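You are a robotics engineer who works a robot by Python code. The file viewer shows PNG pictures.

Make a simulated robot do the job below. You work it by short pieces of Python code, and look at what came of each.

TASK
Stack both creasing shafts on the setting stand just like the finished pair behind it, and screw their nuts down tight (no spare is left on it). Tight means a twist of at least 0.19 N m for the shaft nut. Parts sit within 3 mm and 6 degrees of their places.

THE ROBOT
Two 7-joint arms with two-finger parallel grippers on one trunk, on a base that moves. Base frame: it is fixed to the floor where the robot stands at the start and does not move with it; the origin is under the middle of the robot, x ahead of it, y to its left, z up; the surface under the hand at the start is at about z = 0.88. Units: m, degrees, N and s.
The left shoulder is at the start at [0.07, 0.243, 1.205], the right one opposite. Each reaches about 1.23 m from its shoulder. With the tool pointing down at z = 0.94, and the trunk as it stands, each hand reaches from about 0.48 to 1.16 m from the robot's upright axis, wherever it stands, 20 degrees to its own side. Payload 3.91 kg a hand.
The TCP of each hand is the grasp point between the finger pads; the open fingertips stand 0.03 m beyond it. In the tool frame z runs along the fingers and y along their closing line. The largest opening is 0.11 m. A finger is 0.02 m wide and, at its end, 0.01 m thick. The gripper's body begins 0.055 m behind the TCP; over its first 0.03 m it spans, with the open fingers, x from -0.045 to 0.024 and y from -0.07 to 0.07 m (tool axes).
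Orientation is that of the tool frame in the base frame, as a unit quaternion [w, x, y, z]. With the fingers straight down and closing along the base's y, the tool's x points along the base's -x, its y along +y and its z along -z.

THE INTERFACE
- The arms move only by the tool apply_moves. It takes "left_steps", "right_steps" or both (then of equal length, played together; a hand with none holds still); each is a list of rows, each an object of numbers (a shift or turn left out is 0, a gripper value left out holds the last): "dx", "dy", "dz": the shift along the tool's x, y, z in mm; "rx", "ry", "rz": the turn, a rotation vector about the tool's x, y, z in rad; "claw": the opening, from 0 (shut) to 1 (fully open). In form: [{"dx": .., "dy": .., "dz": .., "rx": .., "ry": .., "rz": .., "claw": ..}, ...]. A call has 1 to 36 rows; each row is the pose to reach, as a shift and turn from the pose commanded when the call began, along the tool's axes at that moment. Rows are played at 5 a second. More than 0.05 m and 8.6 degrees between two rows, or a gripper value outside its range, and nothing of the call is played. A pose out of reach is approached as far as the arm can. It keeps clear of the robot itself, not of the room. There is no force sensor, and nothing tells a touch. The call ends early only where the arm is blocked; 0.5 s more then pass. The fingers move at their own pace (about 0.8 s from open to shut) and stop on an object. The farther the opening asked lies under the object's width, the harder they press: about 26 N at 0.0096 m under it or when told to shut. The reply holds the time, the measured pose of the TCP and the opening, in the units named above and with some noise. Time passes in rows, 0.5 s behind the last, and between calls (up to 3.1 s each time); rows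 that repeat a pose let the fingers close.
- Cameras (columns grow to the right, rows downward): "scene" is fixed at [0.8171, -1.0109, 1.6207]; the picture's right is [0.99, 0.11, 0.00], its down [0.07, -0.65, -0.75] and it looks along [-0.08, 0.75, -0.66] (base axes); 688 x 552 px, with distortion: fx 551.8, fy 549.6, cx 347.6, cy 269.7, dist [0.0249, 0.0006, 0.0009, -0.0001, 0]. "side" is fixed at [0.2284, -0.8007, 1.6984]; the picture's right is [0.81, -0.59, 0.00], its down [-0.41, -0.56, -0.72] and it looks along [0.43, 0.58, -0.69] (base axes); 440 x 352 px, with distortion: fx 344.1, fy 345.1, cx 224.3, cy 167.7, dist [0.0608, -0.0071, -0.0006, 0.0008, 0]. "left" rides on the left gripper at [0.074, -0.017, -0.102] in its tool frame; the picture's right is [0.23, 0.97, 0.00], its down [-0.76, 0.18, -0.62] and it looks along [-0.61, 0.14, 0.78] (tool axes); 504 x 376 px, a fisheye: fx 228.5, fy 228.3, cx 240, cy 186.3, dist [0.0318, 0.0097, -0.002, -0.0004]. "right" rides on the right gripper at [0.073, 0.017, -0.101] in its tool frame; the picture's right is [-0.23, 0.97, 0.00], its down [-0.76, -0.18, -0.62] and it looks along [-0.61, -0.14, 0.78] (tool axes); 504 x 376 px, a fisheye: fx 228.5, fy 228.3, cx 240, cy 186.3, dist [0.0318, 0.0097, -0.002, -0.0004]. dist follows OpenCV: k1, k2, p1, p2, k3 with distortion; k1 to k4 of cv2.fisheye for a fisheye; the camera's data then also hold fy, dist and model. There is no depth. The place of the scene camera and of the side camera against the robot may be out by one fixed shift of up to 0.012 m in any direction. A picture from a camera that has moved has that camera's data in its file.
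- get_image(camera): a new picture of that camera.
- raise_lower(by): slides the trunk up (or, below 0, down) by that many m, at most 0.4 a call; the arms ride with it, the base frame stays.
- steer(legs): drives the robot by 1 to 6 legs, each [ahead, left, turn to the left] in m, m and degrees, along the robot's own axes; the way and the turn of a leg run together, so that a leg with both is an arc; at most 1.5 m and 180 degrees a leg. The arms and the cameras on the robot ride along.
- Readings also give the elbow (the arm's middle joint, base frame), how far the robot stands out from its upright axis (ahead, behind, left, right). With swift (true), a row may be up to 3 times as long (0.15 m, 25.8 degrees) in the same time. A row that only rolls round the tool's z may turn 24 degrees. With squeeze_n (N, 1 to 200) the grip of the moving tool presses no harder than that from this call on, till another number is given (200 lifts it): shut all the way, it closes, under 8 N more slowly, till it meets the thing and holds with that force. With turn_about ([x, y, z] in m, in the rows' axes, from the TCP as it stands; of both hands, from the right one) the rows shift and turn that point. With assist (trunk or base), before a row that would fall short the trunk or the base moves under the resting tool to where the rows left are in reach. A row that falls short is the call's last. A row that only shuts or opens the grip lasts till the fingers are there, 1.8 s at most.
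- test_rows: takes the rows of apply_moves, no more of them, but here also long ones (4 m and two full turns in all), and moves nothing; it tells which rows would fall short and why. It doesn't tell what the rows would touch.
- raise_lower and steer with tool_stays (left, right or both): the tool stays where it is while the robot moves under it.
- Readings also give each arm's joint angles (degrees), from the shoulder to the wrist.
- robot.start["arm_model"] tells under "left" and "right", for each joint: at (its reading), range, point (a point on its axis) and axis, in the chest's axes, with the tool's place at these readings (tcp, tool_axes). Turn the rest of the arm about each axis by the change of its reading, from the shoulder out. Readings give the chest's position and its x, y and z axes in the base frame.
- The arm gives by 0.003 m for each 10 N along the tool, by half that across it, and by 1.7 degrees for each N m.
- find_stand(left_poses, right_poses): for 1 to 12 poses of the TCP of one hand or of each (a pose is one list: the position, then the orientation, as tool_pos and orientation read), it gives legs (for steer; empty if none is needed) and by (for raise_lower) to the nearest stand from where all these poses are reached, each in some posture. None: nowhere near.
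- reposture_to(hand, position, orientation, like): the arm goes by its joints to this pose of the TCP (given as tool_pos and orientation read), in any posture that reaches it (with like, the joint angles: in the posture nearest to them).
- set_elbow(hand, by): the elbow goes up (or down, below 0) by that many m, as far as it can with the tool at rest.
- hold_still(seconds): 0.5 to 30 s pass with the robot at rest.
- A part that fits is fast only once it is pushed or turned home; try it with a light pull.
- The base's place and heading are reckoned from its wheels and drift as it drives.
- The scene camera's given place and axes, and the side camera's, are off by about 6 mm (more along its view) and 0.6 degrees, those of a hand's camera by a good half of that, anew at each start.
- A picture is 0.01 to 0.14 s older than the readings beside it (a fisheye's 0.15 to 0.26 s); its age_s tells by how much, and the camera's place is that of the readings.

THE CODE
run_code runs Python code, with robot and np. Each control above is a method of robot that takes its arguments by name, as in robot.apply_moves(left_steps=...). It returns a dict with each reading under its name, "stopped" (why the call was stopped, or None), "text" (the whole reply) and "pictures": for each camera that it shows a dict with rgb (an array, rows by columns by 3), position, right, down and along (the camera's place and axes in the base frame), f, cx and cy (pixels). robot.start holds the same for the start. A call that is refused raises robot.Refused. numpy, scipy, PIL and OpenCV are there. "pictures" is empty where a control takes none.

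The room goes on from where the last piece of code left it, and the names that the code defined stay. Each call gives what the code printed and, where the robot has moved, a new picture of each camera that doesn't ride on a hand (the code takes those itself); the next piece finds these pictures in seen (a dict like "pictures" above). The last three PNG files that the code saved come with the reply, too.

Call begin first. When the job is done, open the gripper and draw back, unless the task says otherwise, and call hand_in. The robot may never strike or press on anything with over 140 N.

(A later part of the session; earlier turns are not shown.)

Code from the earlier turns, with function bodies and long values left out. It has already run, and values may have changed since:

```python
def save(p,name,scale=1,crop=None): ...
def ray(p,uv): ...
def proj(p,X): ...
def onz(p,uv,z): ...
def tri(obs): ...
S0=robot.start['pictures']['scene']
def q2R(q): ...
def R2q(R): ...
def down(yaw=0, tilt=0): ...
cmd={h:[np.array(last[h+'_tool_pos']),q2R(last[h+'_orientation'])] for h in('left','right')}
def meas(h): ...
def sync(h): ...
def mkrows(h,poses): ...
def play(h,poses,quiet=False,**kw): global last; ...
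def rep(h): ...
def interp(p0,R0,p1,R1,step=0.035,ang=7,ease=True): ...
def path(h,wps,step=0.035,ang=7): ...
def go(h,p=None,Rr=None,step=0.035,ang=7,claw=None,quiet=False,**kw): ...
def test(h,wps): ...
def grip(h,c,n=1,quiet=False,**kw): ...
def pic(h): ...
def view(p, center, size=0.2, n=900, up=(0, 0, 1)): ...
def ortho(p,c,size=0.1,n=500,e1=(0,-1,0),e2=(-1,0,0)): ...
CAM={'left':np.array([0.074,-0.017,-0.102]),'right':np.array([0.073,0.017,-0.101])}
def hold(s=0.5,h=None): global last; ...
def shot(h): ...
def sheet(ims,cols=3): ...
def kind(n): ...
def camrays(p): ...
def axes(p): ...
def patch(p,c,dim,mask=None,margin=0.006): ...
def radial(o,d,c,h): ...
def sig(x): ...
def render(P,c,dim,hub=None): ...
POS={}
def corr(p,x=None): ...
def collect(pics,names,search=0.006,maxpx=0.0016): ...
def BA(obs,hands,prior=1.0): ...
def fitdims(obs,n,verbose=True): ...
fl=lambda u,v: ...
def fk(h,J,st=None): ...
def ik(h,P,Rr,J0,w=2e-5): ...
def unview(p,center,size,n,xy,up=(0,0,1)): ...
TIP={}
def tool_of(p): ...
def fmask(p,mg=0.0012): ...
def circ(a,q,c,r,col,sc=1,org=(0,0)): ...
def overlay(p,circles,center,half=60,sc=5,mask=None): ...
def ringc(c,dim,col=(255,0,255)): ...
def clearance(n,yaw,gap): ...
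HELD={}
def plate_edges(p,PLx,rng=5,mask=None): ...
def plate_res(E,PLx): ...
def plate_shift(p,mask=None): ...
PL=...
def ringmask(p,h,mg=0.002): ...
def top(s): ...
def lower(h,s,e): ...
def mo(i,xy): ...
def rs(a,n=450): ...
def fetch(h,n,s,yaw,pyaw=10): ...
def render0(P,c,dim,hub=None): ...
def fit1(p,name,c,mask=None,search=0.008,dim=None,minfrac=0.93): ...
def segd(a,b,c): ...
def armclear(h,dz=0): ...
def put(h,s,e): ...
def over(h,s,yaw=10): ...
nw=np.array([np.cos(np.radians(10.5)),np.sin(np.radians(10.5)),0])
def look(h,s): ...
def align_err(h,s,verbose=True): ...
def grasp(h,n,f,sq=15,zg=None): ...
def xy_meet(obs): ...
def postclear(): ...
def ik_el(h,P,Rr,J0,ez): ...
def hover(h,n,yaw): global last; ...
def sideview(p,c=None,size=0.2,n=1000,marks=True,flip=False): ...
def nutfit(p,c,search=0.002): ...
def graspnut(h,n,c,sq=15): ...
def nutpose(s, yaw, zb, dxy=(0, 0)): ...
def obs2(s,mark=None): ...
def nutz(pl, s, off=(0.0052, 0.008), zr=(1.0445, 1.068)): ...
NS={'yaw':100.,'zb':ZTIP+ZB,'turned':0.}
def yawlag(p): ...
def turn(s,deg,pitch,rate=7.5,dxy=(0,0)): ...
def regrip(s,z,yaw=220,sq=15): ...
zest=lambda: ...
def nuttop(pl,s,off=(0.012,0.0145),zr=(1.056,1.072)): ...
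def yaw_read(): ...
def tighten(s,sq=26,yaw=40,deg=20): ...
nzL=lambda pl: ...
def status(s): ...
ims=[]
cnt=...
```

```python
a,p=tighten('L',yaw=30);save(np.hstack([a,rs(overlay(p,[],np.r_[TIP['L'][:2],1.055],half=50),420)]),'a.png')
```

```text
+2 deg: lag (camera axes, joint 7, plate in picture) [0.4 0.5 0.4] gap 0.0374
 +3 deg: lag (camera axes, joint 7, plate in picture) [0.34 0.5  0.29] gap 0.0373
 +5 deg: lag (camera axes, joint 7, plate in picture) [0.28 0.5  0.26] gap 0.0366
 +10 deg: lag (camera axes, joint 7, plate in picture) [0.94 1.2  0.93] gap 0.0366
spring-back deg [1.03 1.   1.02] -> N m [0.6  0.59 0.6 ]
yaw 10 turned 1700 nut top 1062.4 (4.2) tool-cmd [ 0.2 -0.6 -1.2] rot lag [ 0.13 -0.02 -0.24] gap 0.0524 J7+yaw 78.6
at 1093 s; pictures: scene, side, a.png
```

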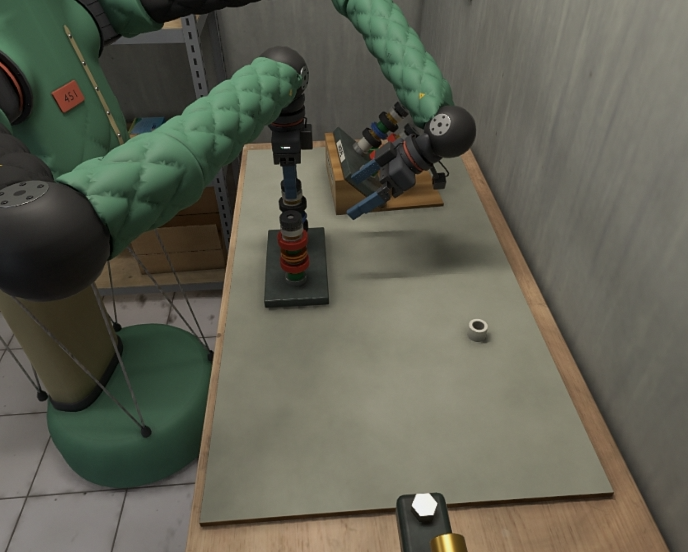

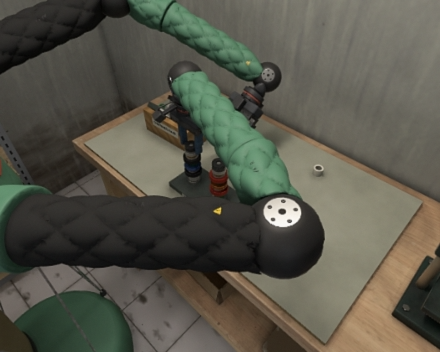

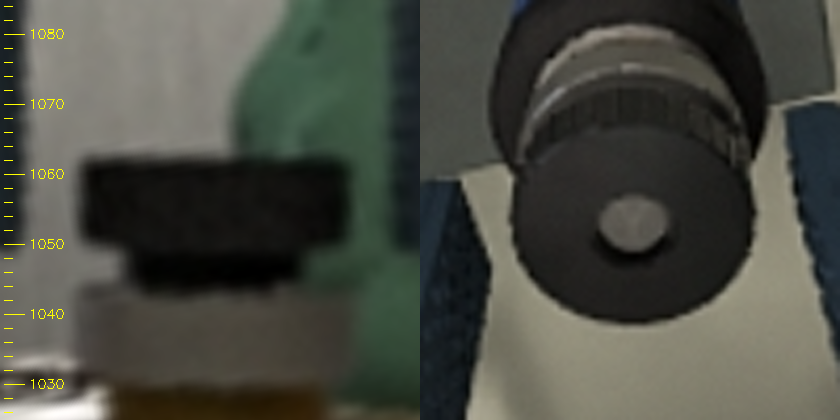

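```python
p0=cmd['right'][0];go('right',(p0[0],p0[1],1.125),step=0.02,quiet=True)
NS.update(yaw=35.,zb=1.0446);P,Rr=nutpose('R',35,1.0446)
go('right',np.r_[P[:2],1.125],Rr,step=0.025,quiet=True);go('right',P,step=0.012,quiet=True)
p=shot('right');print(np.round((tool_of(p)[0]-P)*1e3,1),plate_shift(p,fmask(p)))
grip('right',0,2,quiet=True,squeeze_n=26)
b0,_=yaw_read()
for i in range(8):
    turn('R',4,0,rate=2);b,p=yaw_read();print(' lag',np.round(b-b0,2),'gap',p['gap'])
    if (b-b0).mean()>0.75: break
grip('right',0.052/0.11,3,quiet=True);b2,p=yaw_read()
print('spring-back deg',np.round(b-b2,2),'-> N m',np.round((b-b2)/1.7,2))
```

```text
[-0.9  0.2 -1.2] (array([ 0.5166, -0.9676, -0.045 ]), 69, 77)
 lag [0.69 0.8  0.68] gap 0.0367
 lag [0.92 1.   0.9 ] gap 0.0371
spring-back deg [1.03 1.   1.06] -> N m [0.61 0.59 0.62]
at 1103 s; pictures: scene, side
```

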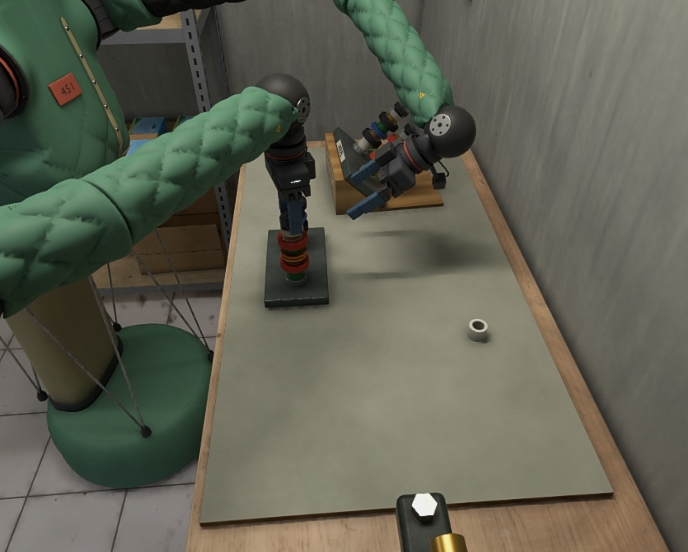

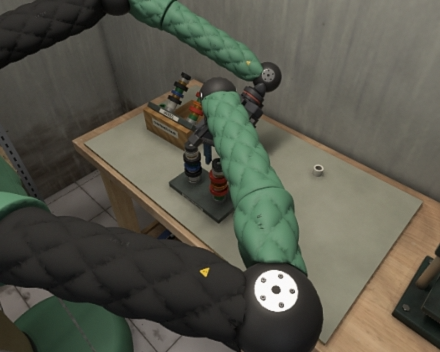

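```python
HELD.pop('right',None)
p0=cmd['right'][0];go('right',(p0[0],p0[1],1.16),step=0.02,quiet=True)
go('right',(0.56,-0.48,1.18),down(10),claw=1)
Rv2=down(182,-50);camp=np.r_[PL[:2],1.01]+nw*0.25
go('left',camp-Rv2.apply(CAM['left']),Rv2,step=0.015,quiet=True);print(armclear('left'))
V2=shot('left');save(sideview(V2,flip=True),'a.png')
for w in [((0.80,-0.16,1.08),Rv2),((0.82,-0.15,1.16),down(182,-10)),((0.85,0.05,1.22),down(80)),((0.76,0.20,1.25),down(10))]:
    go('left',*w,step=0.025,quiet=True)
rep('left');print(armclear('left'))
p=shot('left');f=fit1(corr(p),'gr4',POS['gr4'],fmask(p),0.008,minfrac=0.4);print('spare green',POS['gr4'],f and f['c']);save(p,'b.png',2)
S2=robot.get_image(camera='scene')['pictures']['scene'];save(np.hstack([S0['rgb'][80:350,240:520],S2['rgb'][80:350,240:520]]),'c.png',2.5)
```

```text
right t 1107.1 pos [ 0.5608 -0.4811  1.1815] err mm [ 0.8 -1.1  1.5] rot err [ 0.24 -0.09 -0.13] gap 0.1096 J [101.9, 83.8, -86.7, 125.0, 99.4, -101.2, 32.1]
(114, 'tipL')
left t 1118.9 pos [0.76   0.2024 1.2507] err mm [0.  2.4 0.7] rot err [-0.09 -0.24 -0.02] gap 0.11 J [118.8, 44.4, -106.7, 102.8, -70.0, 89.0, -114.5]
(118, 'post')
spare green [0.7344 0.2948 0.8912] [0.7329 0.2971 0.8912]
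at 1119 s; pictures: scene, side, a.png, b.png, c.png
```

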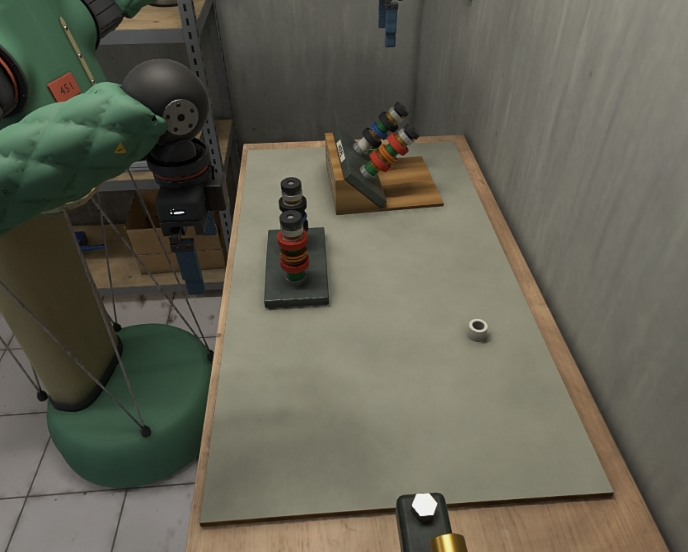

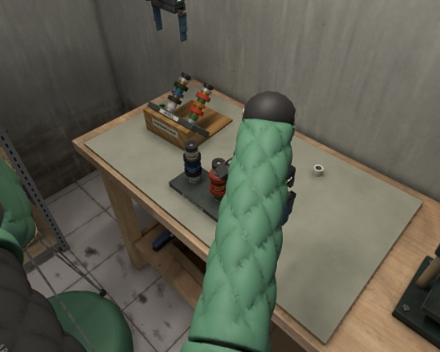

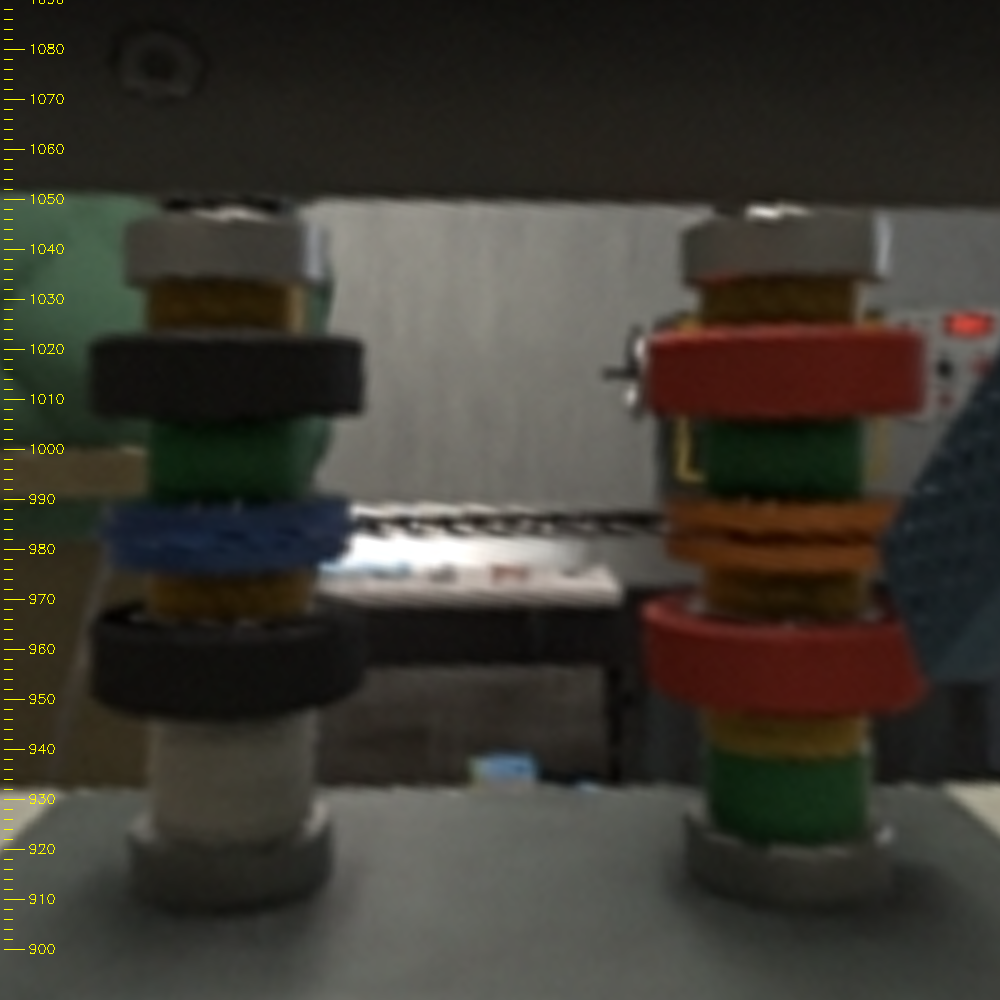

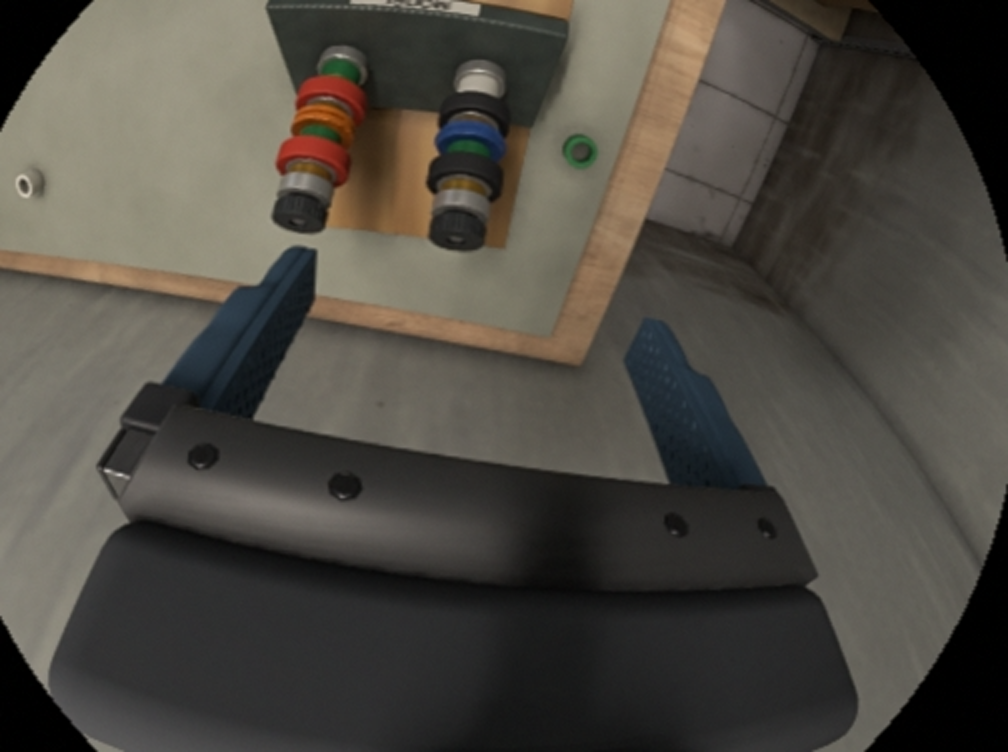

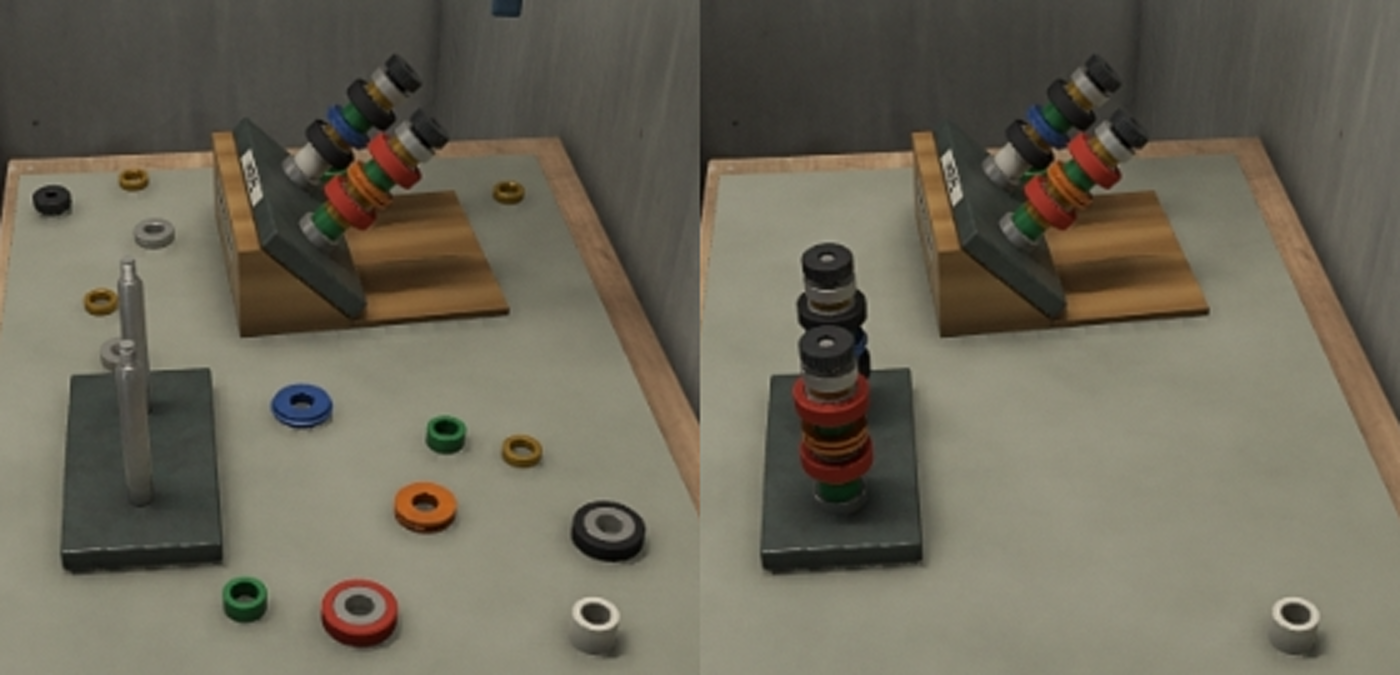

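Request:
hand_in()

```text
Handed in.
```

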